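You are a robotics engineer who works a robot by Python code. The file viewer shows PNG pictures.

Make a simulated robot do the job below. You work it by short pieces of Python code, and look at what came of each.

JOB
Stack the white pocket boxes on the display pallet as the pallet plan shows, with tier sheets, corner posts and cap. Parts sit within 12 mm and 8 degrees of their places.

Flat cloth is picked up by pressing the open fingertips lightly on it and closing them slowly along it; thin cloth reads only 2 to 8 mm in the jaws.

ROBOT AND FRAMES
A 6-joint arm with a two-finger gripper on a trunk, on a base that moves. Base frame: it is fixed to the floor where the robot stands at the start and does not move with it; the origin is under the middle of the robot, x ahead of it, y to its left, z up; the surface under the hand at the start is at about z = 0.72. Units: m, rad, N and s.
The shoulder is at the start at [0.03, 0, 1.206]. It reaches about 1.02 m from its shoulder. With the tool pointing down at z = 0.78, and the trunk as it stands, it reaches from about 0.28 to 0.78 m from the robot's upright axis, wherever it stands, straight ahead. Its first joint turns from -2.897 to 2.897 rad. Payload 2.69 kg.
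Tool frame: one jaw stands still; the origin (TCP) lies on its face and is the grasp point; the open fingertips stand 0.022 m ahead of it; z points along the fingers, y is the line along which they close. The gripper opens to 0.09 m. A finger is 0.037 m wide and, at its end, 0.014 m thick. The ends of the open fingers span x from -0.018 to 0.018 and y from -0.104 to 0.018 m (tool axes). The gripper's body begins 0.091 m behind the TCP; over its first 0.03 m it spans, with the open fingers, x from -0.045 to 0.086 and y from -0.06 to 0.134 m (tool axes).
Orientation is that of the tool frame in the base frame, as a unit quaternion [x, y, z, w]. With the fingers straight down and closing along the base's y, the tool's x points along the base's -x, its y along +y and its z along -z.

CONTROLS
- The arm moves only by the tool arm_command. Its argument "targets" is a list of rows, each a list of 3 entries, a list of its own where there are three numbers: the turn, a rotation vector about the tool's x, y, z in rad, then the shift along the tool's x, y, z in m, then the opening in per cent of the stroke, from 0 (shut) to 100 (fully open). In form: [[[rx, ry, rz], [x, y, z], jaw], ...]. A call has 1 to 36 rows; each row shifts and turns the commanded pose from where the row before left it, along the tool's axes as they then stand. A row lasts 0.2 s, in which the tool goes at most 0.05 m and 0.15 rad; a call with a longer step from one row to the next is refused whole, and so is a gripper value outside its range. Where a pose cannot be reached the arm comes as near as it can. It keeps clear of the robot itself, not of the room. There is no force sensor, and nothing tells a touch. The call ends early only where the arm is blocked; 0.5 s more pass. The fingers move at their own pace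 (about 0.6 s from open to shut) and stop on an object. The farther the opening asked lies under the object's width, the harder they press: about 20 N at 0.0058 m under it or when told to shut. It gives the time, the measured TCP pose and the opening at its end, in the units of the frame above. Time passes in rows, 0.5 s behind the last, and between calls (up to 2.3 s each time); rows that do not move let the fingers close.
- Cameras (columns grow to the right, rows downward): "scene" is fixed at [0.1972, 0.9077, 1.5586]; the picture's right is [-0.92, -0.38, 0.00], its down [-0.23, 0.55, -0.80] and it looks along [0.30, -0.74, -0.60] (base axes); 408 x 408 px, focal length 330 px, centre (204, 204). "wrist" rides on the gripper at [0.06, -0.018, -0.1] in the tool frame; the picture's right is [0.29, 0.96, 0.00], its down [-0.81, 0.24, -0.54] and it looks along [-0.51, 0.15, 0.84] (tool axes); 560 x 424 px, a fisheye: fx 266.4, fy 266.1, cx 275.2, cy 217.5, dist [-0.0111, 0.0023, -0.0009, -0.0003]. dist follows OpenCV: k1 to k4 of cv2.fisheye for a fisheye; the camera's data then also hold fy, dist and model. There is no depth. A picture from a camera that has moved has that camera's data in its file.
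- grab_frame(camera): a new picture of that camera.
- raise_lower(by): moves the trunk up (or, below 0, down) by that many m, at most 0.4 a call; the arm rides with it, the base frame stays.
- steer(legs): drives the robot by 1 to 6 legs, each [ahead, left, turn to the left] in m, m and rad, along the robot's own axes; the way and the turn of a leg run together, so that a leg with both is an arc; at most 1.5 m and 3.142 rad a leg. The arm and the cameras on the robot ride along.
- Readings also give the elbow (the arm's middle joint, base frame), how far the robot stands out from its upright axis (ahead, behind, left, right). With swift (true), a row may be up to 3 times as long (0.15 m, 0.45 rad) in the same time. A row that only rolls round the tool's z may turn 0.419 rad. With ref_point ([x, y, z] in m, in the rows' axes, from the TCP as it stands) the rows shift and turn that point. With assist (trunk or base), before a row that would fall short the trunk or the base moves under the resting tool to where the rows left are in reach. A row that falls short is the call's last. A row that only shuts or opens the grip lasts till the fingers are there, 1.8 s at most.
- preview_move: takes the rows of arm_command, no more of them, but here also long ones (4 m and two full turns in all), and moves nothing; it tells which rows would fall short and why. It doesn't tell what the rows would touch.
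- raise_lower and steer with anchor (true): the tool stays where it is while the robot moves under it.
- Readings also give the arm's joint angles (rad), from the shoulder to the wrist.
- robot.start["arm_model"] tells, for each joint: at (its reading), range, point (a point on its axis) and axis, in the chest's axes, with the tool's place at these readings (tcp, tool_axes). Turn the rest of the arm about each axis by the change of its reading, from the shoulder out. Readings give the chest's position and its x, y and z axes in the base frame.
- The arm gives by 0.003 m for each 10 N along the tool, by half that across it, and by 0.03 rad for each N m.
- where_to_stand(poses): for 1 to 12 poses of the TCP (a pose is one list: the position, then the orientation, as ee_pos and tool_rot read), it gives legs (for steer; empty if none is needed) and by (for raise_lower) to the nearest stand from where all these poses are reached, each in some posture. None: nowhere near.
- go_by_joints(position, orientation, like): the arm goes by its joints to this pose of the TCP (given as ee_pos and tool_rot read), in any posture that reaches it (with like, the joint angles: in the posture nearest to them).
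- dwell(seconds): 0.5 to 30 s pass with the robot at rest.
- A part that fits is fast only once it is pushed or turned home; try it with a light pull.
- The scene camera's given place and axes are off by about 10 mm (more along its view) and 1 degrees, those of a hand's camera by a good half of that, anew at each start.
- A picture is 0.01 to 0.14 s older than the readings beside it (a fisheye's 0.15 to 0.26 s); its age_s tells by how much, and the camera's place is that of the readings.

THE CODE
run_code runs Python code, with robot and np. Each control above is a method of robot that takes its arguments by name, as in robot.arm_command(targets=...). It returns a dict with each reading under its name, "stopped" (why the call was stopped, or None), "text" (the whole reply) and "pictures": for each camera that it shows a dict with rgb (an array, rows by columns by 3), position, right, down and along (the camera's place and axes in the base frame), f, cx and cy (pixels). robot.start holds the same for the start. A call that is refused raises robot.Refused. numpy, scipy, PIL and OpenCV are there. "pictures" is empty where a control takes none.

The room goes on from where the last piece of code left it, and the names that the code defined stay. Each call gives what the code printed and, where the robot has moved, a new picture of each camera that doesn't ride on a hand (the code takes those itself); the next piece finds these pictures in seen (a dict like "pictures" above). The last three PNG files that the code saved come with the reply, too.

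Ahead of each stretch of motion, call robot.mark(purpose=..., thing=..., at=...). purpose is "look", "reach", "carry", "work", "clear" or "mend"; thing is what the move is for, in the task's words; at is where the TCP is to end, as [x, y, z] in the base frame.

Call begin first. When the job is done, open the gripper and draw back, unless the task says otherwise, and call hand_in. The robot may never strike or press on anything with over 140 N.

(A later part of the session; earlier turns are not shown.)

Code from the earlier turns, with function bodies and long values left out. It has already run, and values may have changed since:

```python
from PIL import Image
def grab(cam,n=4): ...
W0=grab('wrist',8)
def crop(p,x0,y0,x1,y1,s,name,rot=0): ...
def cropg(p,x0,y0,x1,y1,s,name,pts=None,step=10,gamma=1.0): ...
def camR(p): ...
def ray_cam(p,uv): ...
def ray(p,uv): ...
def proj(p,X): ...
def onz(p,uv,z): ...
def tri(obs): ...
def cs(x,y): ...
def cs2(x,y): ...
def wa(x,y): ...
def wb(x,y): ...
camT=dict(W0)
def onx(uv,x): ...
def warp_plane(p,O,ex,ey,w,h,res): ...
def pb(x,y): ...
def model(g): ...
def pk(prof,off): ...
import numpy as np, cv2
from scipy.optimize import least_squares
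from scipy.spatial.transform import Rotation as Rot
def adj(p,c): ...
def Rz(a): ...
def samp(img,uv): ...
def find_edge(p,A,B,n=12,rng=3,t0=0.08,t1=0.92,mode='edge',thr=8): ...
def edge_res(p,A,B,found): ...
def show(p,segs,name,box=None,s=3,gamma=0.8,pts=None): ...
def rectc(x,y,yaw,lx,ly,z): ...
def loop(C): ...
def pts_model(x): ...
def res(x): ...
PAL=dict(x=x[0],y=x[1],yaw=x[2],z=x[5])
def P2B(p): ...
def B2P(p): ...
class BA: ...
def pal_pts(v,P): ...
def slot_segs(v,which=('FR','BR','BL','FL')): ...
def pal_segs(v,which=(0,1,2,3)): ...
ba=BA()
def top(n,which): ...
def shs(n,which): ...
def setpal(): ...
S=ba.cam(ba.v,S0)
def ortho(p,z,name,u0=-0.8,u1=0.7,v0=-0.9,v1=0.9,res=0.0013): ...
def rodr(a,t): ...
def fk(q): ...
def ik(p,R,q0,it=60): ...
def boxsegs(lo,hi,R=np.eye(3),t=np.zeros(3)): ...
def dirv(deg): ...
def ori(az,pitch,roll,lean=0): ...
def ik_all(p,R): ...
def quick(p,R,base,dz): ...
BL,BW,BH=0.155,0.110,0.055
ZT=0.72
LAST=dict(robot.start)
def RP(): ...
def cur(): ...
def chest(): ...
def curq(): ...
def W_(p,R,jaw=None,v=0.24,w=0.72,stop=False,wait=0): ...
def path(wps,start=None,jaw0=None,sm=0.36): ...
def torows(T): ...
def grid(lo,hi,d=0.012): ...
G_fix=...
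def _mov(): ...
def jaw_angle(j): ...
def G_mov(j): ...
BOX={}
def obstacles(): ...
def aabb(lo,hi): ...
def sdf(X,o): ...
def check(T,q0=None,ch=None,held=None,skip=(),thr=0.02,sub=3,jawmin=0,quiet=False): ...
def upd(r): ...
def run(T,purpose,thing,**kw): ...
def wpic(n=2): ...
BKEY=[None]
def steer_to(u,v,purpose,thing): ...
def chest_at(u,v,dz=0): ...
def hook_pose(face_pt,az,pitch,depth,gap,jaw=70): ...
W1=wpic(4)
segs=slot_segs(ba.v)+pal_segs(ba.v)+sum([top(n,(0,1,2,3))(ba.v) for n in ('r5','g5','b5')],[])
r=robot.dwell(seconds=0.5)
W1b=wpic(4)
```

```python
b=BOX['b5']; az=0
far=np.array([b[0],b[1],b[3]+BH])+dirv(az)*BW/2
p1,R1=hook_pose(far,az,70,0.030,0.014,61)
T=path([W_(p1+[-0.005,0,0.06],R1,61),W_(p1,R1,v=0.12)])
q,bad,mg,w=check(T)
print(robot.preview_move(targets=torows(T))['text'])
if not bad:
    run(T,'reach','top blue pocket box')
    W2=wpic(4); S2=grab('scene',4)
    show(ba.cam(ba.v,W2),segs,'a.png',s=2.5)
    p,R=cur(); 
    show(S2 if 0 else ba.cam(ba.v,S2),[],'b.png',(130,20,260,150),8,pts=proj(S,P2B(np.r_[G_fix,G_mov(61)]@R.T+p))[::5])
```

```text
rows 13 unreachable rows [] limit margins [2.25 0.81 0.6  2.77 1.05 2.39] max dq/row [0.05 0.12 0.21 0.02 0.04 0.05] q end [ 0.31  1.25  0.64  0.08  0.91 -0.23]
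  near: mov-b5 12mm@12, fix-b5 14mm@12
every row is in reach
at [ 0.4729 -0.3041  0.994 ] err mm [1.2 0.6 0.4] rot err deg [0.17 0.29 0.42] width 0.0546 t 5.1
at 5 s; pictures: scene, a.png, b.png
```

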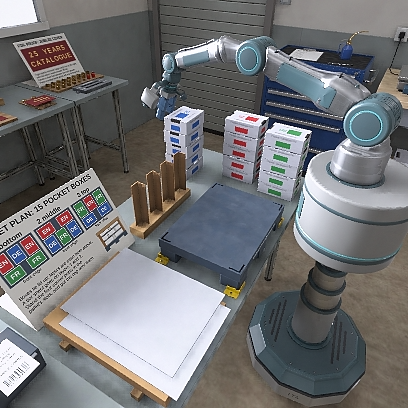

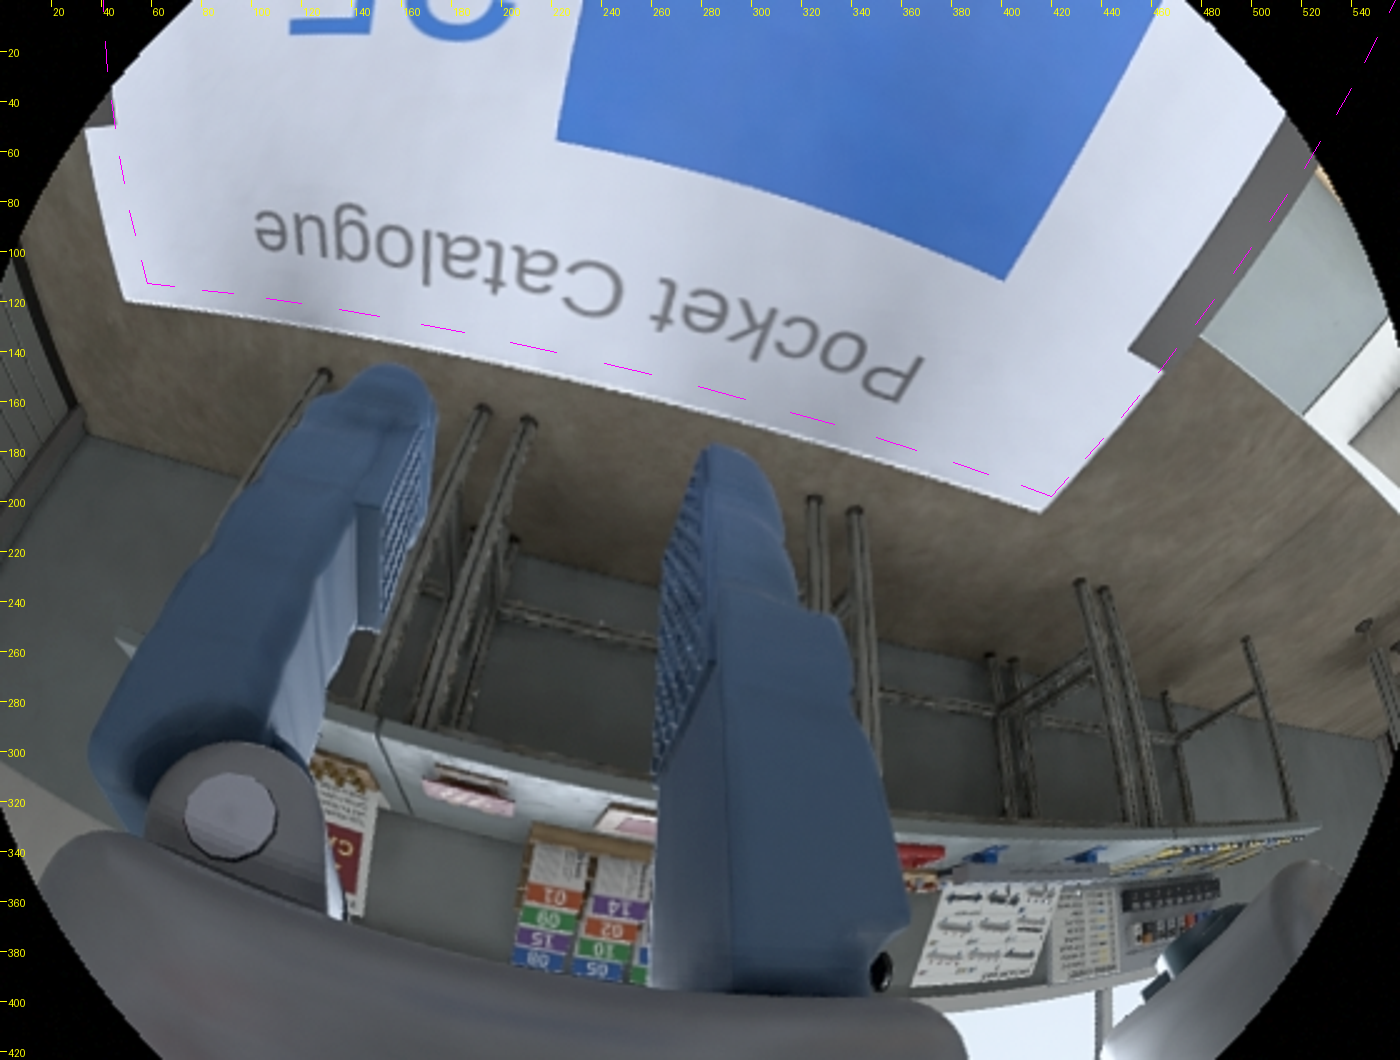

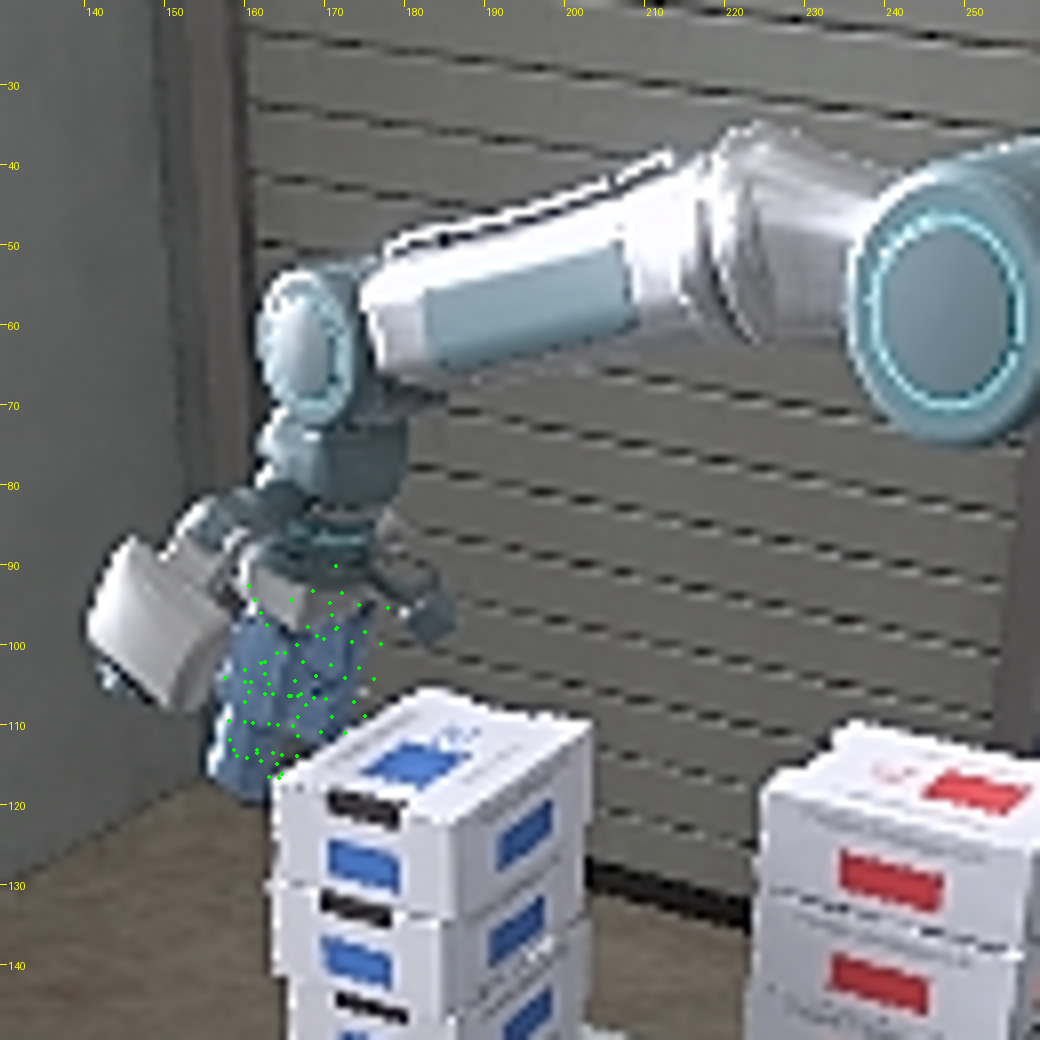

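```python
lib6=r'''
def addpic(pic,sig=(0.0006,0.002)):
    pic['key']='P%d'%pic['idx']; ba.add(pic['key'],np.zeros(6),[sig[0]]*3+[sig[1]]*3)
def toolcam(pic=None):
    return adj(camT,ba.v['cW'])
'''
exec(lib6)
for p in (W1b,W2): addpic(p)
W0['idx']=99; addpic(W0)
ba.see(W1b,slot_segs,'line',n=5,t0=0.25,t1=0.85,tag='slots1'); ba.see(W1b,lambda v:pal_segs(v,(1,0)),n=14,tag='pal1')
ba.see(W1b,top('r5',(0,3)),tag='r5'); ba.see(W1b,top('r5',(1,)),t0=0.05,t1=0.25,n=4); ba.see(W1b,top('r5',(1,)),t0=0.75,t1=0.9,n=3);ba.see(W1b,top('r5',(2,)),t0=0.5,t1=0.95,n=6); ba.see(W1b,top('g5',(0,2)),tag='g5')
ba.see(W1b,top('b5',(0,)),t0=0.05,t1=0.55,tag='b5'); ba.see(W1b,top('b5',(2,)),t0=0.45,t1=0.95,tag='b5')
def bc(n,i): return lambda v: rectc(*v[n],v['box'][0],v['box'][1],v['zt'][0])[i]
ba.pt(W2,bc('b5',0),(125/2.5-.5,300/2.5-.5),tag='c'); ba.pt(W2,bc('b5',1),(1043/2.5-.5,513/2.5-.5),tag='c')
ba.find(1.5); ba.solve(verbose=False)
ba.see(W2,top('b5',(0,)),n=20,tag='b5far'); ba.see(W2,top('b5',(1,)),t0=0.03,t1=0.28,tag='b5l'); ba.see(W2,top('b5',(3,)),t0=0.72,t1=0.97,tag='b5r')
ba.find(1.5); ba.solve(); ba.report()
ba.draw(W2,'a.png',sc=2.5)
cropg(W2,20,130,380,400,4,'b.png',gamma=0.7)
```

```text
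cS [-0.0002 -0.0017  0.0004 -0.0105  0.0093 -0.0218] +- [0.0037 0.004  0.0043 0.0014 0.0019 0.0013]
cW [ 0.0023 -0.0059 -0.0088 -0.0096 -0.0046  0.0001] +- [0.0033 0.0032 0.0022 0.0016 0.0019 0.0019]
pal [ 0.4584  0.0387 -0.1231  0.7991] +- [0.0025 0.0035 0.0019 0.0039]
pald [0.3002 0.4003] +- [0.001  0.0013]
slot [0.1419 0.1921] +- [0.0004 0.0006]
box [0.1551 0.1102] +- [0.0005 0.0003]
zt [0.9985] +- [0.0034]
r5 [ 0.5375 -0.4141 -0.1225] +- [0.0022 0.0034 0.0025]
b5 [ 0.798  -0.3373  1.4812] +- [0.002  0.0035 0.0029]
g5 [ 0.3475 -0.3551 -0.1339] +- [0.0025 0.0034 0.0031]
sh1 [ 0.5582  0.4347 -0.1224  0.7742] +- [0.0028 0.004  0.0027 0.004 ]
sh2 [ 0.5275  0.4744 -0.1219  0.7749] +- [0.0028 0.0041 0.0028 0.004 ]
shd [0.3728 0.273 ] +- [0.0013 0.001 ]
P2 [ 0.0005  0.0006 -0.0007  0.0005 -0.0016 -0.0005] +- [0.0004 0.0004 0.0004 0.0014 0.0014 0.0013]
P3 [ 0.0001 -0.0007  0.0003  0.0004  0.0001  0.0001] +- [0.0006 0.0005 0.0006 0.0019 0.0019 0.0017]
P99 [-0.0005 -0.      0.0002 -0.0017  0.0011  0.0005] +- [0.0005 0.0005 0.0004 0.0014 0.0014 0.0013]
slots 40 rms 0.10 | slots 40 rms 0.18 | pal 36 rms 0.51 | pal 53 rms 0.48 | r5 39 rms 0.46 | g5 25 rms 0.59 | b5 40 rms 0.21 | r5 40 rms 0.57 | g5 36 rms 0.48 | b5 39 rms 0.38 | sh1 20 rms 0.11 | sh1 20 rms 0.22 | sh2 20 rms 0.10 | sh1 20 rms 0.10 | sh2 20 rms 0.15 |  2 rms 0.63 |  2 rms 0.49 | slots1 39 rms 0.12 | pal1 26 rms 0.18 | r5 16 rms 0.12 |  4 rms 0.16 |  3 rms 0.11 |  6 rms 0.11 | g5 11 rms 0.21 | b5 10 rms 0.08 | b5 10 rms 0.08 | c 2 rms 0.40 | c 2 rms 0.55 | b5far 20 rms 0.11 | b5l 10 rms 0.07 | b5r 10 rms 0.06 |
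at 5 s; pictures: a.png, b.png
```

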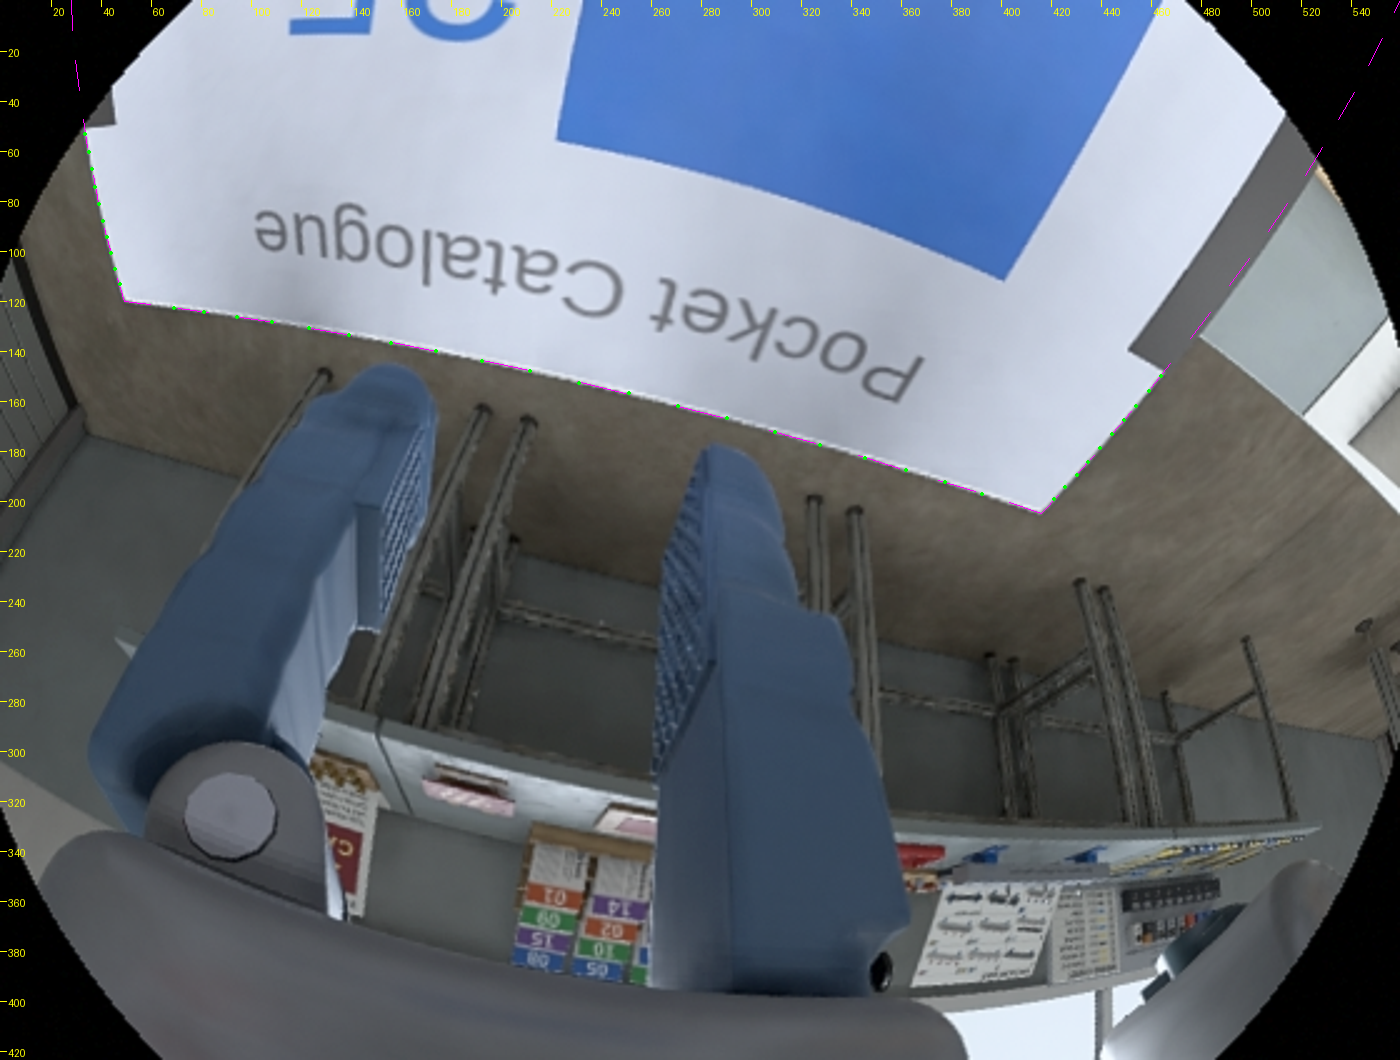

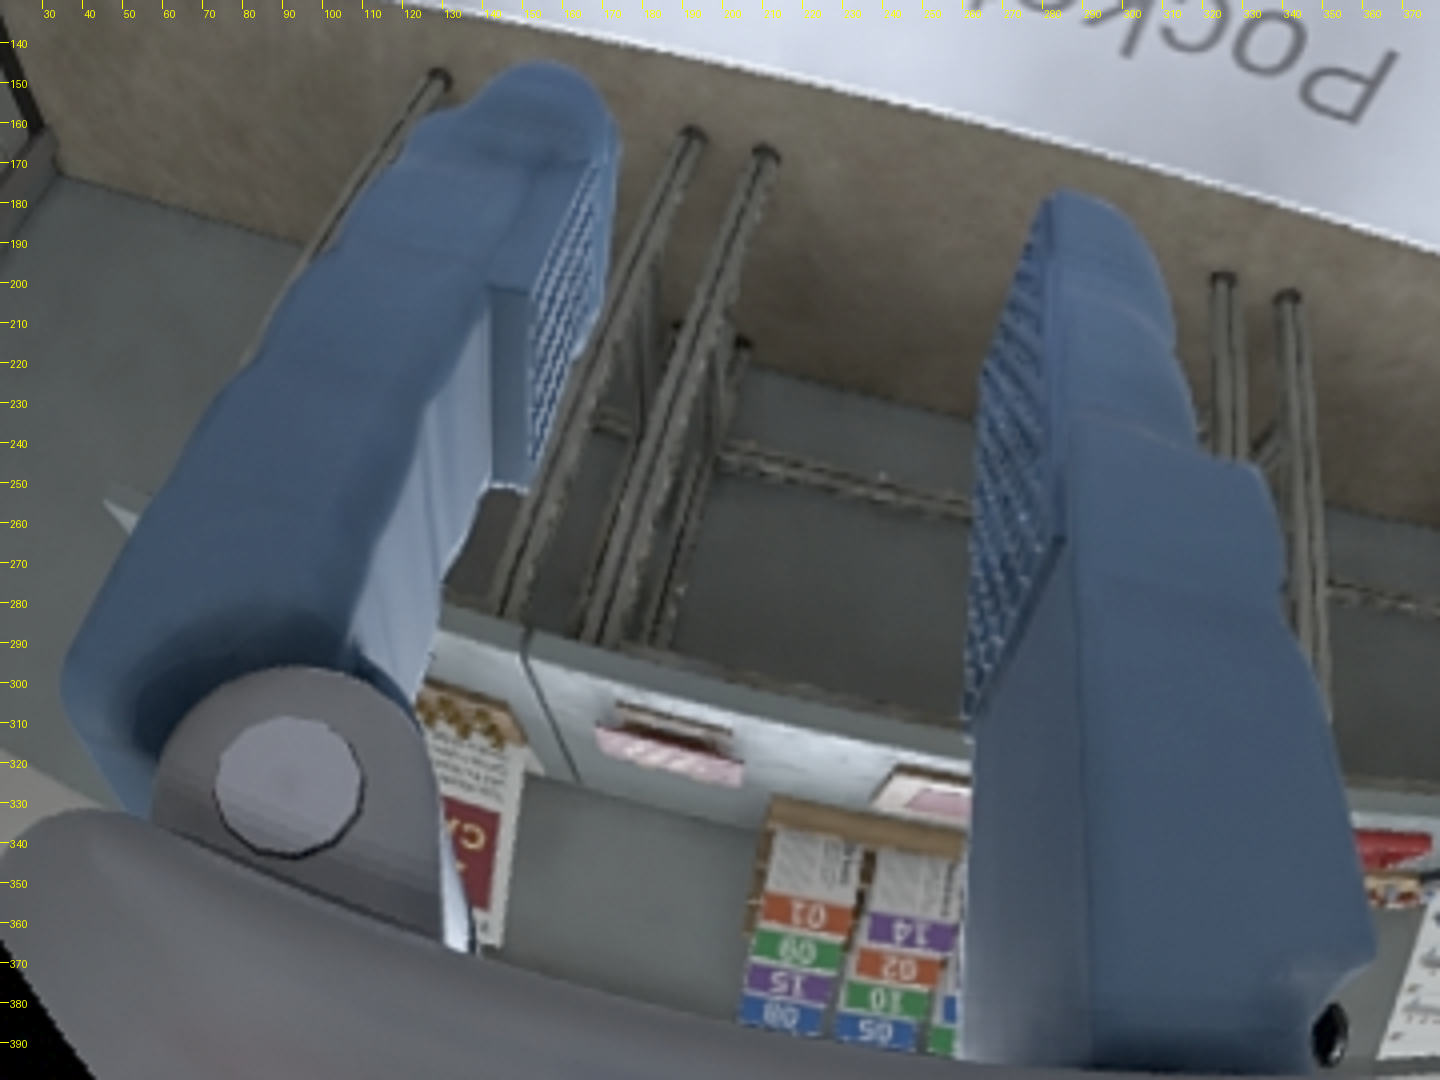

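```python
setpal()
tc=toolcam(); print(tc['position'])
def sym(uv1,uv2,tc):
    f=lambda x: np.r_[proj(tc,[x[0],x[1],x[2]])[0]-uv1,proj(tc,[-x[0],x[1],x[2]])[0]-uv2]
    s=least_squares(f,[0.015,0,0]); return s.x,np.round(s.fun,1)
print('fixed pad rear',sym((284.5,264.5),(260.5,309.5),tc))
print('mov pad rear 55',sym((151,202),(151.5,251),tc)); print('mov pad back 55',sym((141,201),(142,251),tc))
print('mov pad rear 90',sym((101,199),(105,248),tc)); print('mov pad back 90',sym((89,199),(95.5,249.5),tc))
def onpl(uv,n,d0,tc):
    o,d=ray(tc,uv); return o+d*(d0-o@n)/(d@n)
for uv in [(284.5,264.5),(282,230),(281,200),(280.5,180),(272,200),(265,222),(262.5,260),(260.5,309.5)]: print(uv,onpl(uv,np.array([0,1.,0]),0,tc))
for xx in (0.02,0.025,0.03): print('pivot',onpl((91.7,326),np.array([1.,0,0]),xx,tc))
for uv in [(167,169),(172,160),(173.5,170),(169,207),(165,217),(155,144.5),(137,156),(122,161),(104,190),(80,222),(34,298)]: print(uv,onpl(uv,np.array([1.,0,0]),0.0,tc),onpl(uv,np.array([1.,0,0]),0.014,tc),onpl(uv,np.array([1.,0,0]),-0.014,tc))
cropg(W2,110,135,190,265,10,'a.png',gamma=0.6)
cropg(W2,250,165,345,325,9,'b.png',gamma=0.6)
```

```text
[ 0.0712 -0.0195 -0.1045]
fixed pad rear (array([ 0.0135,  0.0003, -0.0391]), array([-1.5, -0.6,  1.7,  0.8]))
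mov pad rear 55 (array([ 0.0129, -0.0519, -0.0223]), array([ 0.6,  0. , -0.7,  0. ]))
mov pad back 55 (array([ 0.0131, -0.0559, -0.0237]), array([ 0.2,  0. , -0.2,  0. ]))
mov pad rear 90 (array([ 0.0127, -0.072 , -0.0289]), array([-0.7,  0. ,  0.8, -0.1]))
mov pad back 90 (array([ 0.013 , -0.0761, -0.0314]), array([-0.3,  0. ,  0.3, -0.1]))
(284.5, 264.5) [ 0.0157  0.     -0.0417]
(282, 230) [ 0.0141  0.     -0.0206]
(281, 200) [0.014  0.     0.0035]
(280.5, 180) [0.0141 0.     0.0253]
(272, 200) [-0.0023  0.      0.0313]
(265, 222) [-0.0173  0.      0.0296]
(262.5, 260) [-0.0175  0.     -0.0045]
(260.5, 309.5) [-0.0157  0.     -0.0373]
pivot [ 0.02   -0.0439 -0.0813]
pivot [ 0.025  -0.0416 -0.0836]
pivot [ 0.03   -0.0392 -0.0859]
(167, 169) [ 0.     -0.0648  0.0322] [ 0.014  -0.0559  0.0053] [-0.014  -0.0737  0.059 ]
(172, 160) [ 0.     -0.0666  0.0457] [ 0.014  -0.0573  0.0162] [-0.014  -0.0758  0.0752]
(173.5, 170) [ 0.     -0.0608  0.0329] [ 0.014  -0.0527  0.0059] [-0.014  -0.069   0.0599]
(169, 207) [ 0.     -0.05   -0.0043] [ 0.014 -0.044 -0.024] [-0.014  -0.056   0.0154]
(165, 217) [ 0.     -0.049  -0.0124] [ 0.014  -0.0432 -0.0305] [-0.014  -0.0548  0.0057]
(155, 144.5) [ 0.     -0.0868  0.0642] [ 0.014  -0.0736  0.031 ] [-0.014  -0.1001  0.0973]
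(137, 156) [ 0.     -0.089   0.0399] [ 0.014  -0.0754  0.0115] [-0.014  -0.1027  0.0683]
(122, 161) [ 0.     -0.094   0.0288] [ 0.014  -0.0794  0.0026] [-0.014  -0.1087  0.055 ]
(104, 190) [ 0.     -0.086  -0.0047] [ 0.014  -0.0729 -0.0243] [-0.014  -0.0991  0.0149]
(80, 222) [ 0.     -0.0827 -0.0313] [ 0.014  -0.0702 -0.0457] [-0.014  -0.0951 -0.017 ]
(34, 298) [ 0.     -0.0774 -0.0721] [ 0.014  -0.066  -0.0784] [-0.014  -0.0888 -0.0657]
at 5 s; pictures: a.png, b.png
```

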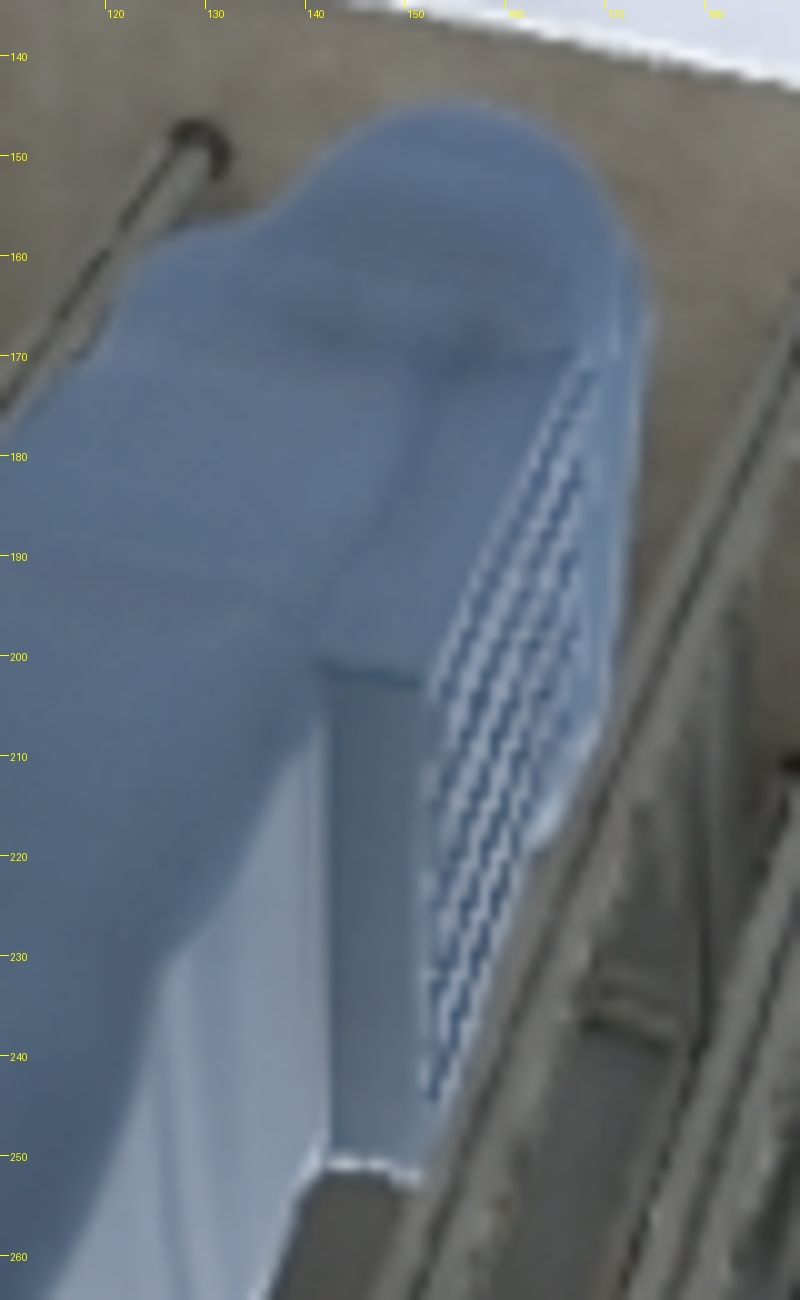

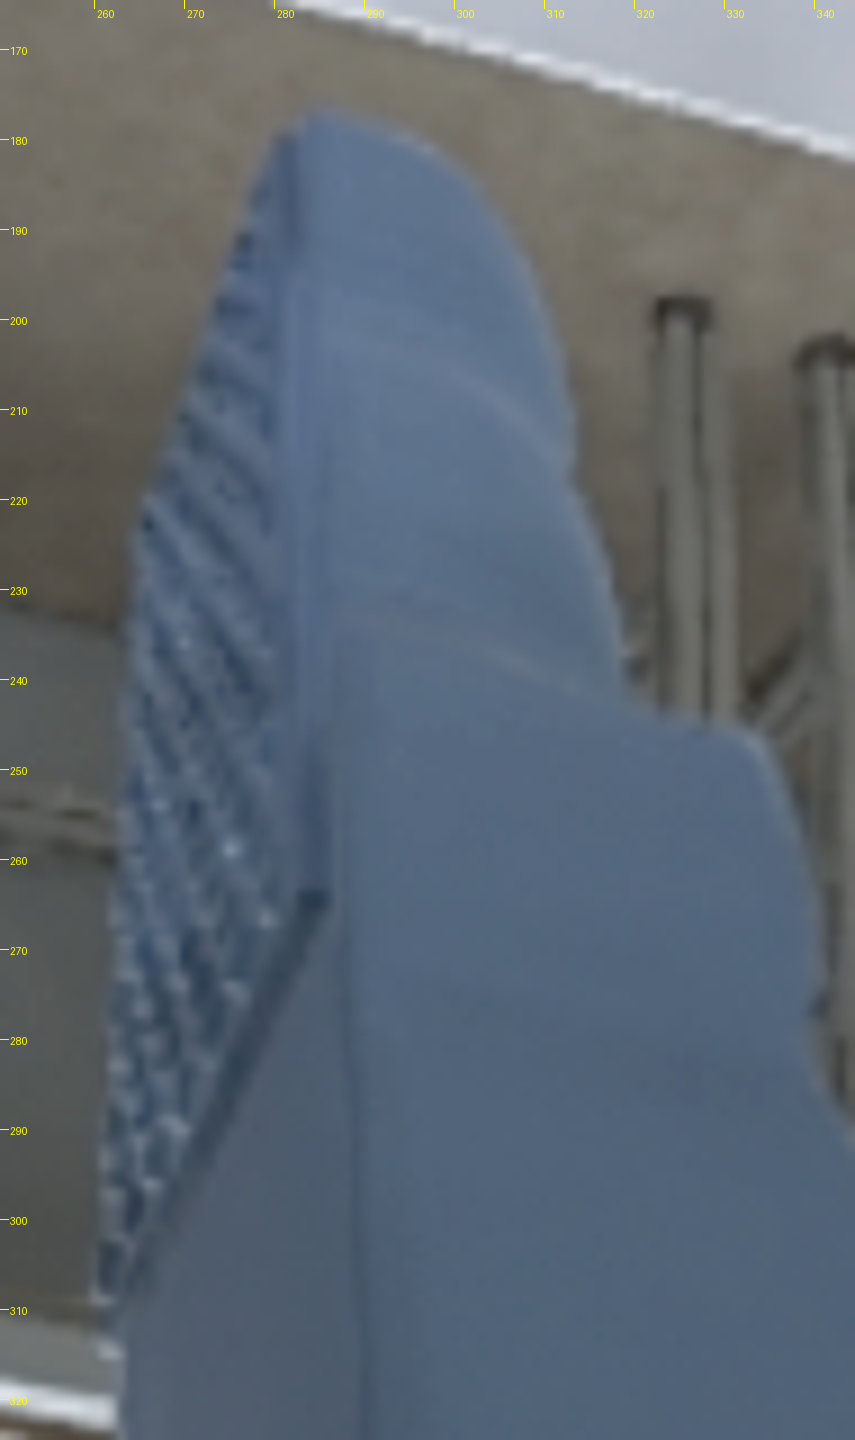

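```python
PIV=np.array([0,-0.0416,-0.0836])
def _mov():
    prof=[(-0.052,-0.022),(-0.054,-0.008),(-0.056,0.005),(-0.057,0.014),(-0.060,0.020),(-0.066,0.022),(-0.073,0.018),(-0.076,0.011),(-0.080,0.003),(-0.077,-0.01),(-0.074,-0.024),(-0.072,-0.046),(-0.068,-0.078),(-0.056,-0.024),(-0.052,-0.05),(-0.05,-0.07)]
    return np.array([[x*(0.0185 if z<0.016 else 0.015),y,z] for y,z in prof for x in (-1,0,1)])
G_mov0=_mov()
def jaw_angle(j): return np.arcsin((0.0546-0.0416)/0.103)-np.arcsin((0.09*j/100-0.0416)/0.103)
G_fix=np.r_[grid([-.018,0,-.03],[.018,.018,.012],.008),grid([-.015,0,.012],[.015,.012,.022],.008),grid([-.02,0,-.091],[.02,.03,-.03])]
G_cam=grid([.045,-.042,-.135],[.092,.004,-.091],.015)
print(G_mov(0)[:,1].max(),G_mov(100)[:,1].min(),G_mov(100)[:,2].max())
def sync():
    for c,n in (('r','r5'),('b','b5'),('g','g5')):
        q=B2P([*ba.v[n][:2],0])
        for k in range(1,6): BOX[c+str(k)]=[q[0],q[1],ba.v[n][2]-PAL['yaw'],ZT+BH*(k-1)]
ZT=ba.v['zt'][0]-0.275; print(ZT); sync(); print(BOX['b5'],BOX['r5'],BOX['g5'])
p,R=cur(); b=BOX['b5']
# distance from the far top edge to the fingers' side plane
e=np.array([b[0]+BW/2,b[1],b[3]+BH]); et=R.T@(e-p); print('edge in tool',et)
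gap=(et[0]-0.018)/np.sin(np.radians(70)); print(gap)
T=path([W_(p+[-(gap-0.003),0,0],R,v=0.08),W_(p+[-(gap+0.030),0,0.001],R,v=0.04)])
check(T,skip=('b5',))
run(T,'work','top blue pocket box')
W3=wpic(4); S3=grab('scene',4)
show(ba.cam(ba.v,W3),top('b5',(0,1,2,3))(ba.v),'a.png',s=2)
Image.fromarray(np.hstack([S2['rgb'][90:200,140:220],S3['rgb'][90:200,140:220]])).resize((1280,880),Image.BICUBIC).save('b.png')
```

```text
-0.0038904198039071206 -0.1082227159318433 0.006735496388008896
0.7235386751178067
[np.float64(0.3831656883705421), np.float64(-0.33147637973653477), np.float64(1.6042896471600696), np.float64(0.9435386751178066)] [np.float64(0.13410439330646887), np.float64(-0.4395931103745352), np.float64(0.0006370957918292314), np.float64(0.9435386751178066)] [np.float64(-0.06172746100305236), np.float64(-0.40440891676558577), np.float64(-0.01078012417272034), np.float64(0.9435386751178066)]
edge in tool [ 0.0394 -0.031  -0.019 ]
0.022809505109819828
rows 8 unreachable rows [] limit margins [2.54 0.82 0.62 2.75 1.1  2.72] max dq/row [0.   0.05 0.09 0.01 0.05 0.01] q end [ 0.32  1.05  1.06  0.11  0.7  -0.28]
  near: 
at [ 0.4284 -0.3004  0.9947] err mm [-0.1 -0.5 -0.3] rot err deg [-0.15 -0.26 -0.38] width 0.0546 t 7.0
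at 7 s; pictures: scene, a.png, b.png
```

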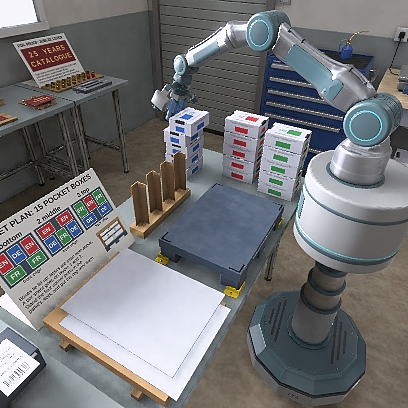

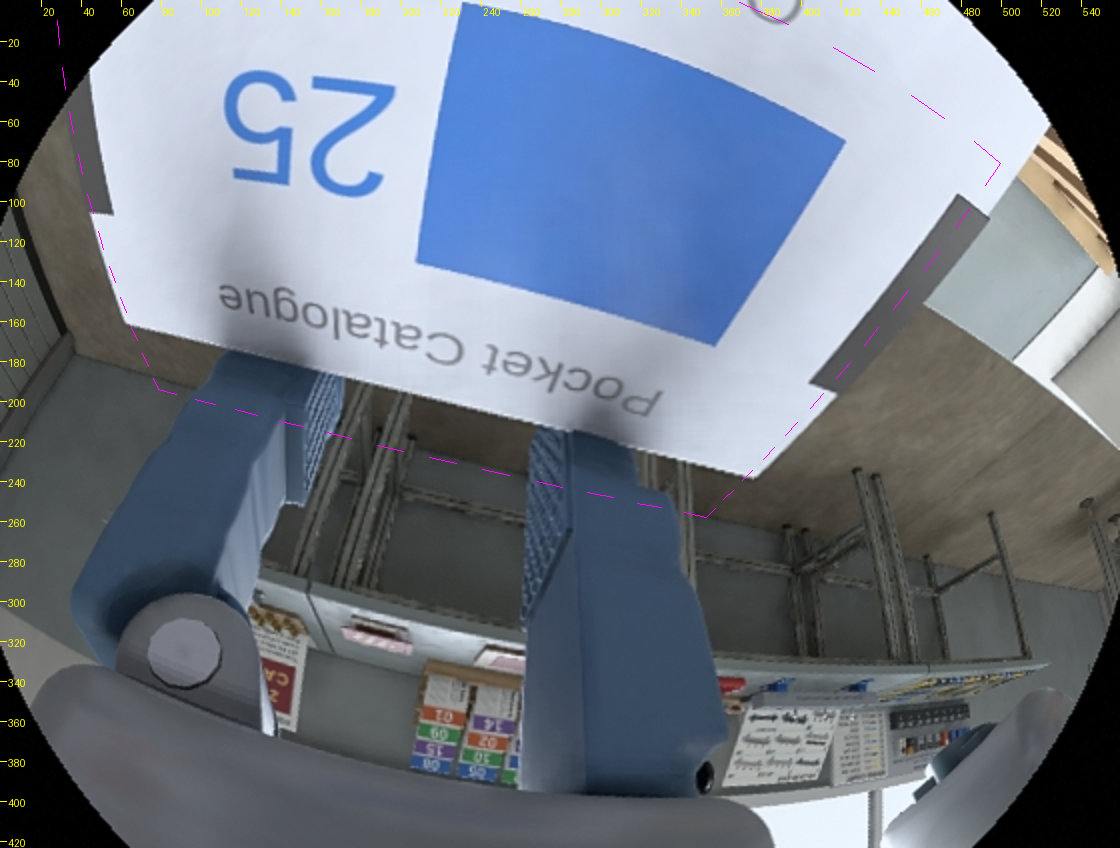

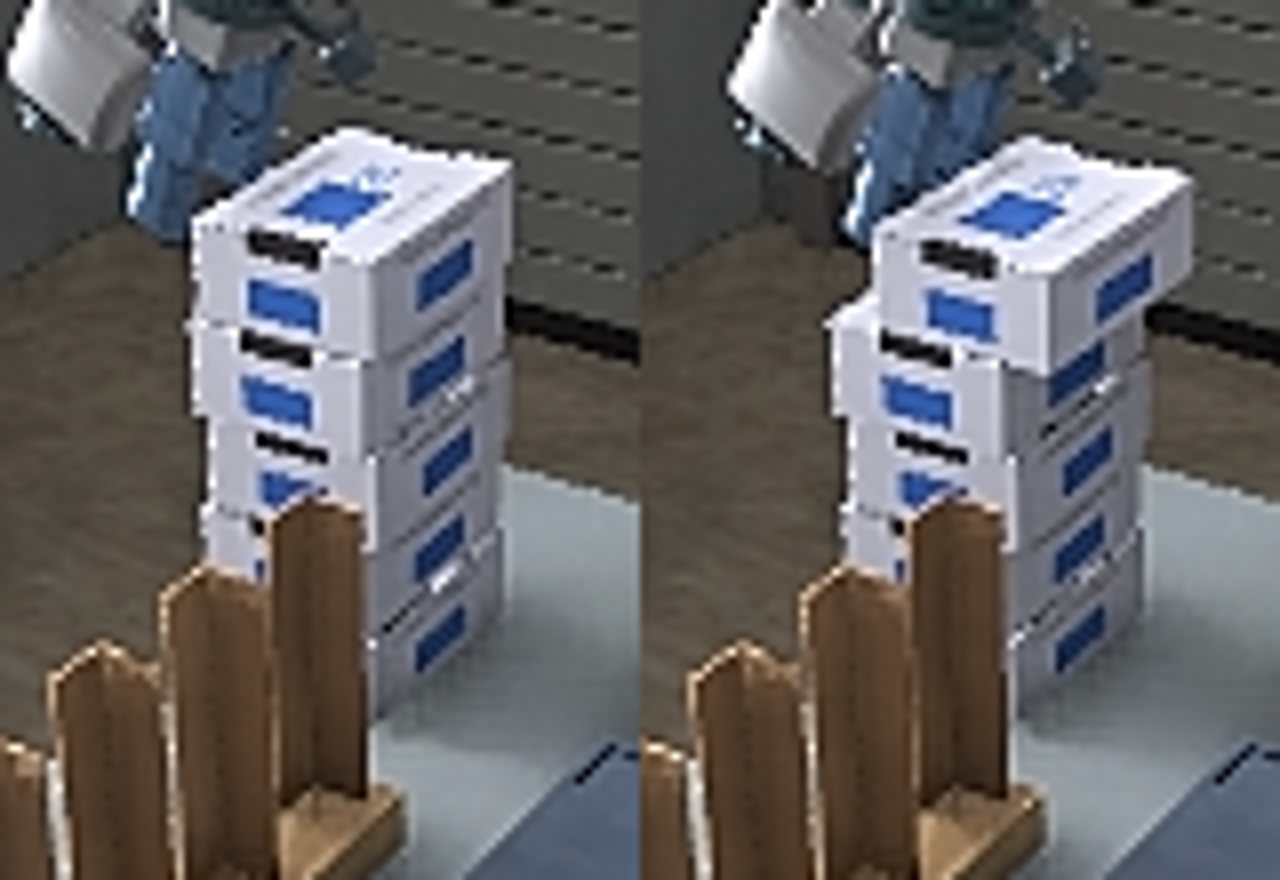

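```python
lib7=r'''
from scipy.spatial import ConvexHull
def fmask(width):
    """True where the wrist picture shows the room"""
    m=np.zeros((424,560),np.uint8); tc=toolcam()
    yy,xx=np.mgrid[:424,:560]; m[np.hypot(xx-277,yy-216)<283]=1
    for G in (G_fix[G_fix[:,2]>-0.031],G_fix[G_fix[:,2]<-0.029],G_mov(width/0.0009)):
        uv=proj(tc,G); cv2.fillConvexPoly(m,uv[ConvexHull(uv).vertices].round().astype(np.int32),0)
    cv2.fillPoly(m,[np.array([(0,350),(30,330),(55,330),(58,310),(90,293),(125,310),(138,362),(260,388),(375,396),(392,424),(0,424)]),np.array([(440,424),(455,385),(490,358),(525,340),(560,350),(560,424)])],0)
    return cv2.erode(m,np.ones((7,7),np.uint8))>0
def ray_hits(o,P,ob):
    Rb=Rz(ob[1]); a=(o-ob[0])@Rb; d=(P-o)@Rb; d[np.abs(d)<1e-9]=1e-9
    t1=(-ob[2]-a)/d; t2=(ob[2]-a)/d; tn=np.minimum(t1,t2).max(1); tf=np.maximum(t1,t2).min(1)
    return (tn<tf)&(tf>0)&(tn<1-0.004/np.linalg.norm(d,axis=1))
def camP(pic):
    """calibrated camera, in the pallet's frame"""
    q=ba.cam(ba.v,pic); q['position']=B2P(q['position'])
    for a in ('right','down','along'): q[a]=RP().T@q[a]
    if 'fl' not in pic: pic['fl']=pic['rgb'].astype(np.float32)
    q['fl']=pic['fl']
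    if pic.get('model')=='fisheye':
        if 'mask' not in pic: pic['mask']=fmask(pic.get('width',0.0898))
        q['mask']=pic['mask']
    return q
CE=[]
for ax in range(3):
    for s1 in (-1,1):
        for s2 in (-1,1):
            a=np.zeros(3); o=[k for k in range(3) if k!=ax]; a[o[0]]=s1; a[o[1]]=s2; b=a.copy(); a[ax]=-1; b[ax]=1
            n1=np.zeros(3); n1[o[0]]=s1; n2=np.zeros(3); n2[o[1]]=s2; CE.append((a,b,n1,n2,ax))
def cub_frame(x,half):
    R=Rz(x[2])@Rot.from_rotvec([x[4],x[5],0]).as_matrix(); return np.array([x[0],x[1],x[3]+half[2]]),R
def cub_edges(x,half):
    c,R=cub_frame(x,half); return [(c+R@(a*half),c+R@(b*half)) for a,b,_,_,_ in CE]
def cub_find(cam,x,half,rng,occ,use=None,tape=True,n=16,thr=8):
    c,R=cub_frame(x,half); out=[]
    for i,((A,B),(a,b,n1,n2,ax)) in enumerate(zip(cub_edges(x,half),CE)):
        d=cam['position']-(A+B)/2; d/=np.linalg.norm(d); f=[d@(R@n1),d@(R@n2)]
        if max(f)<0.08 or (use is not None and not use(a,b,ax)): out.append([]); continue
        F=find_edge(cam,A,B,n if ax!=2 else 8,rng,0.06,0.94,thr=thr)
        if tape and ax==1 and a[2]>0: F=[g for g in F if abs(g[0]-0.5)>0.23]
        if F:
            P=A+np.array([g[0] for g in F])[:,None]*(B-A); ok=np.ones(len(F),bool)
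            for ob in occ: ok&=~ray_hits(cam['position'],P,ob)
            if 'mask' in cam: ok&=np.array([cam['mask'][int(np.clip(round(g[1][1]),0,423)),int(np.clip(round(g[1][0]),0,559))] for g in F])
            F=[g for g,k in zip(F,ok) if k]
        out.append(F)
    return out
HB=np.array([BL,BW,BH])/2
def fit_cub(pics,x0,half=HB,free=(0,1,2),rngs=(10,5,2,1.5),occ=(),name=None,use=None,tape=True,sig=(.02,.02,.1,.01,.05,.05),box=None,sc=2,label='',thr=8):
    cams=[camP(p) for p in pics]; x=np.r_[x0,np.zeros(6-len(x0))].astype(float); free=list(free); xi=x.copy(); sig=np.array(sig)
    for rng in rngs:
        Fs=[cub_find(c,x,half,rng if 'mask' in c else min(rng,2),occ,use,tape,thr=thr) for c in cams]; k=max(0.5,rng/4)
        def f(y,raw=False):
            z=x.copy(); z[free]=y; E=cub_edges(z,half)
            r=np.concatenate([edge_res(c,A,B,F) for c,FF in zip(cams,Fs) for (A,B),F in zip(E,FF)])
            if raw: return r
            return np.r_[np.sign(r)*np.sqrt(np.log1p((r/k)**2)),((z-xi)/sig)[free]]
        so=least_squares(f,x[free],x_scale=0.003); x[free]=so.x
    r=f(so.x,True); sd=np.sqrt(np.diag(np.linalg.inv(so.jac.T@so.jac)))
    print('%s u %.4f v %.4f yaw %.2f z %.4f tilt %.2f %.2f | n %d inl %d med %.2f sd'%(label,x[0],x[1],np.degrees(x[2]),x[3],*np.degrees(x[4:6]),len(r),(np.abs(r)<0.7).sum(),np.median(np.abs(r))),sd)
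    if name: show(cams[0],cub_edges(x,half),name,box,sc,pts=[g[1] for F in Fs[0] for g in F])
    return x
def occ_except(*names): 
    return [o for k,o in obstacles().items() if k not in names and (k in BOX or k in('pallet','table','shA','shB'))]
def fit_box(n,pics,name=None,keep=True,**kw):
    x=fit_cub(pics,BOX[n],occ=occ_except(n),name=name,label=n,**kw)
    if keep: BOX[n][:3]=list(x[:3])
    return x
'''
exec(lib7)
BOX['b5'][0]-=0.030; BOX['b5'][2]=np.pi/2
x=fit_box('b5',[W3],'a.png',free=(0,1,2,3),rngs=(14,7,3,1.5))
p,R=cur(); print('edge in tool',[R.T@(np.array([x[0],x[1],x[3]+BH])+Rz(x[2])@[s,-BW/2,0]-p) for s in (-0.03,0.03)])
# way to the red box
b=BOX['r5']; far=np.array([b[0],b[1]-BW/2,b[3]+BH])
p1,R1=hook_pose(far,-90,80,0.038,0.012,61)
T=path([W_(p+[0.010,0,0.012],R,v=0.1),W_(p+[0.008,-0.01,0.055],ori(-8,72,0),v=0.2),W_(p1+[0.01,0,0.065],R1),W_(p1,R1,v=0.12)])
q,bad,mg,w=check(T)
```

```text
b5 u 0.3581 v -0.3304 yaw 90.63 z 0.9455 tilt 0.00 0.00 | n 18 inl 18 med 0.10 sd [0.0002 0.0001 0.0022 0.0001]
edge in tool [array([ 0.0124, -0.0593, -0.0107]), array([ 0.0128,  0.0007, -0.0108])]
rows 17 unreachable rows [] limit margins [2.18 1.01 0.95 2.63 1.18 1.82] max dq/row [0.04 0.05 0.1  0.05 0.06 0.14] q end [ 0.68  0.8   1.58 -0.23  0.69  1.18]
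  near: mov-b5 -1mm@0, fix-b5 -1mm@0, mov-r5 12mm@16, fix-r5 12mm@16
at 7 s; pictures: a.png
```

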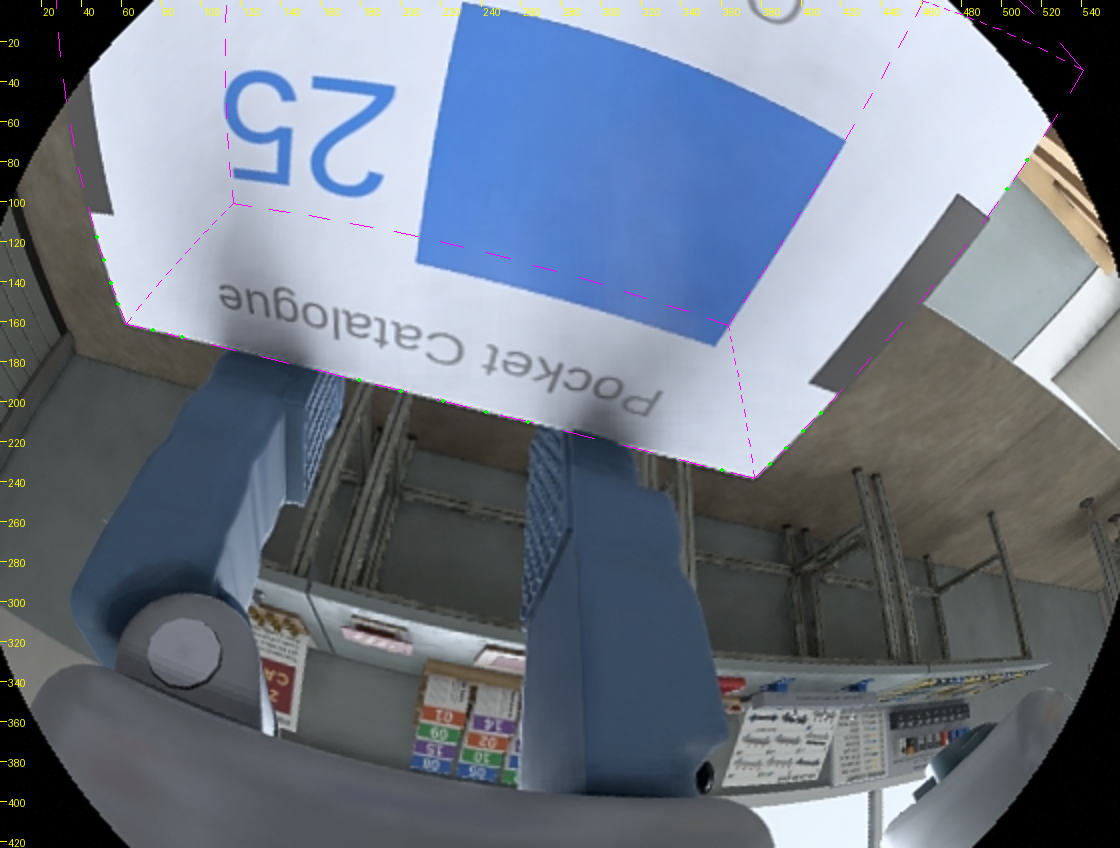

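```python
run(T,'reach','top red pocket box')
W4=wpic(4); S4=grab('scene',4)
x=fit_box('r5',[W4],'a.png',keep=False,free=(0,1,2,3),rngs=(16,10,5,2,1.5))
print(BOX['r5'])
```

```text
at [ 0.16   -0.5248  0.9892] err mm [-1.5  2.3  3.3] rot err deg [-0.07 -0.12  0.15] width 0.0546 t 11.3
r5 u 0.1312 v -0.4426 yaw 0.10 z 0.9446 tilt 0.00 0.00 | n 20 inl 20 med 0.04 sd [0.0001 0.0001 0.0016 0.0001]
[np.float64(0.13410439330646887), np.float64(-0.4395931103745352), np.float64(0.0006370957918292314), np.float64(0.9435386751178066)]
at 11 s; pictures: scene, a.png
```

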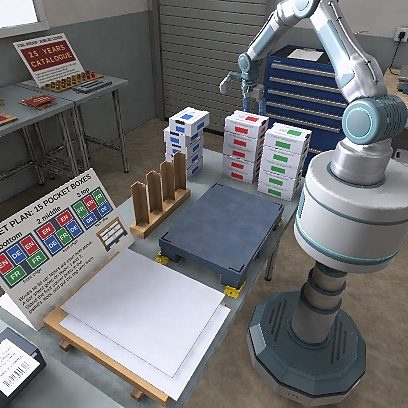

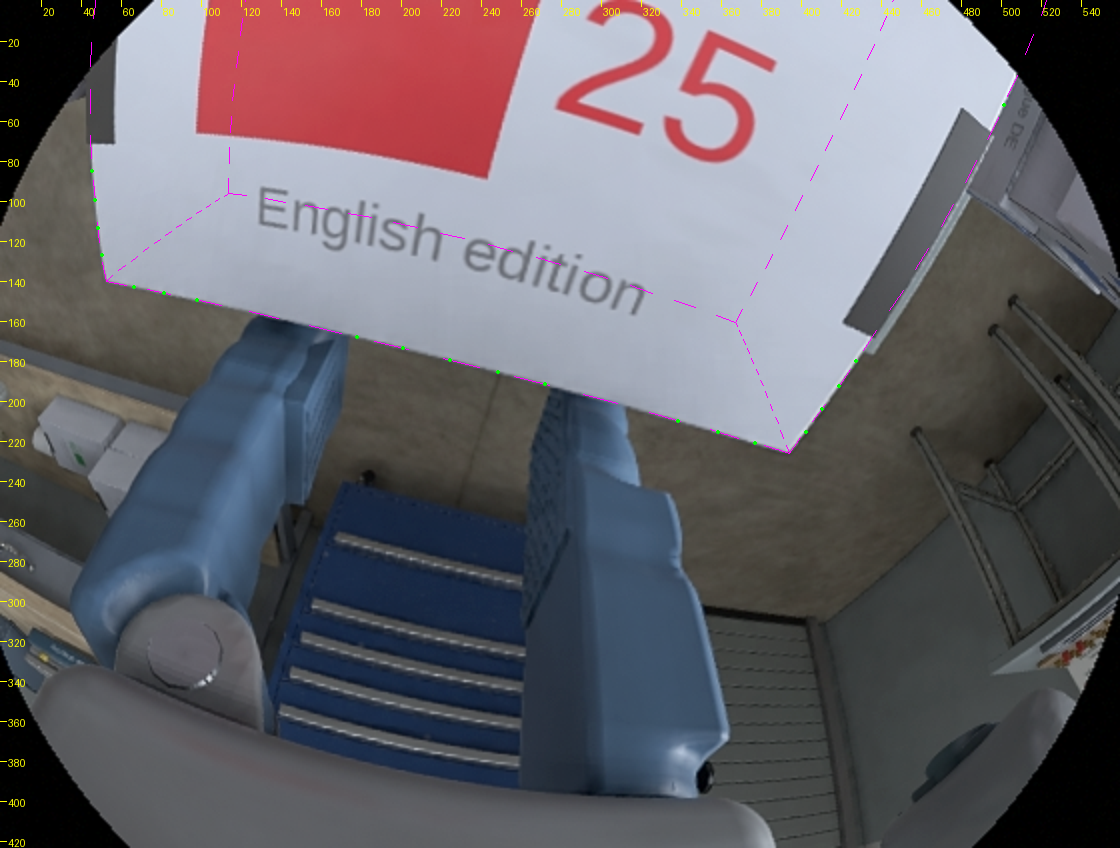

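```python
CMD=[P2B(T[0][-1]),RP()@T[1][-1]]
addpic(W4)
xr=P2B([x[0],x[1],0])
ba.pt(W4,bc('r5',0),(106/2-.5,281/2-.5),tag='c',sig=1); ba.pt(W4,bc('r5',1),(790/2-.5,453/2-.5),tag='c',sig=1)
ba.solve(verbose=False)
ba.see(W4,top('r5',(0,)),n=8,t0=0.03,t1=0.18,tag='r5far');ba.see(W4,top('r5',(0,)),n=8,t0=0.37,t1=0.58,tag='r5far');ba.see(W4,top('r5',(0,)),n=8,t0=0.76,t1=0.97,tag='r5far'); ba.see(W4,top('r5',(3,)),t0=0.72,t1=0.97,tag='r5r')
ba.find(1.5,ba.obs[-4:]); ba.solve(); ba.report(ba.obs[-6:]); 
b5b=P2B([*BOX['b5'][:2],0]); setpal(); ZT=ba.v['zt'][0]-0.275; sync(); print(ZT,toolcam()['position'])
BOX['b5'][0]-=0.025; BOX['b5'][2]=np.pi/2
x=fit_box('b5',[W3],free=(0,1,2,3),rngs=(14,7,3,1.5))
x=fit_box('r5',[W4],free=(0,1,2,3),rngs=(14,7,3,1.5))
lib8=r'''
def cmd(): return B2P(CMD[0]),RP().T@CMD[1]
_path=path
def path(wps,start=None,**kw): return _path(wps,start=start or cmd(),**kw)
_run=run
def run(T,purpose,thing,**kw):
    try: r=_run(T,purpose,thing,**kw)
    except RuntimeError:
        CMD[:]=[np.array(LAST['ee_pos']),Rot.from_quat(LAST['tool_rot']).as_matrix()]; raise
    CMD[:]=[P2B(T[0][-1]),RP()@T[1][-1]]; return r
'''
exec(lib8)
p,R=cur(); b=BOX['r5']; e=np.array([b[0],b[1]-BW/2,b[3]+BH]); et=R.T@(e-p); print('edge in tool',et)
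```

```text
cS [ 0.002  -0.0006 -0.0012 -0.0105  0.0093 -0.0219] +- [0.003  0.0034 0.0031 0.0014 0.0019 0.0013]
cW [ 0.0031 -0.0081 -0.0099 -0.0094 -0.0044  0.0002] +- [0.0006 0.0019 0.0021 0.0016 0.0019 0.0018]
pal [ 0.4558  0.0391 -0.123   0.7986] +- [0.001  0.0012 0.0019 0.0034]
pald [0.3004 0.4006] +- [0.0009 0.0012]
slot [0.142  0.1922] +- [0.0004 0.0006]
box [0.1552 0.1103] +- [0.0004 0.0003]
zt [0.9981] +- [0.003]
r5 [ 0.535  -0.414  -0.1221] +- [0.0006 0.0006 0.0023]
b5 [ 0.7956 -0.3371  1.4814] +- [0.0008 0.0008 0.0029]
g5 [ 0.3449 -0.355  -0.1338] +- [0.0008 0.0006 0.0031]
sh1 [ 0.5555  0.4354 -0.1223  0.7737] +- [0.0016 0.0022 0.0027 0.0035]
sh2 [ 0.5248  0.4751 -0.1218  0.7744] +- [0.0017 0.0024 0.0028 0.0036]
shd [0.373  0.2732] +- [0.0011 0.0009]
P2 [ 0.0004  0.0006 -0.0007  0.0004 -0.0016 -0.0007] +- [0.0004 0.0004 0.0004 0.0014 0.0014 0.0012]
P3 [-0.0001 -0.0002 -0.0002  0.0002 -0.0002 -0.0002] +- [0.0006 0.0005 0.0005 0.0019 0.0019 0.0017]
P99 [-0.0004 -0.0001  0.0002 -0.0018  0.001   0.0003] +- [0.0005 0.0004 0.0004 0.0014 0.0014 0.0012]
P5 [ 0.0002 -0.0005  0.0004  0.0004  0.0004  0.0007] +- [0.0006 0.0005 0.0005 0.0019 0.002  0.0014]
c 2 rms 0.06 | c 2 rms 0.29 | r5far 8 rms 0.08 | r5far 8 rms 0.12 | r5far 8 rms 0.11 | r5r 10 rms 0.09 | 
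0.7231164405866698 [ 0.0738 -0.0194 -0.1043]
b5 u 0.3583 v -0.3304 yaw 90.61 z 0.9444 tilt 0.00 0.00 | n 18 inl 18 med 0.10 sd [0.0002 0.0001 0.0022 0.0001]
r5 u 0.1342 v -0.4400 yaw 0.05 z 0.9432 tilt 0.00 0.00 | n 20 inl 20 med 0.04 sd [0.0001 0.0001 0.0016 0.0001]
edge in tool [ 0.0279 -0.0284 -0.0141]
at 11 s; pictures: none, as the robot has not moved
```

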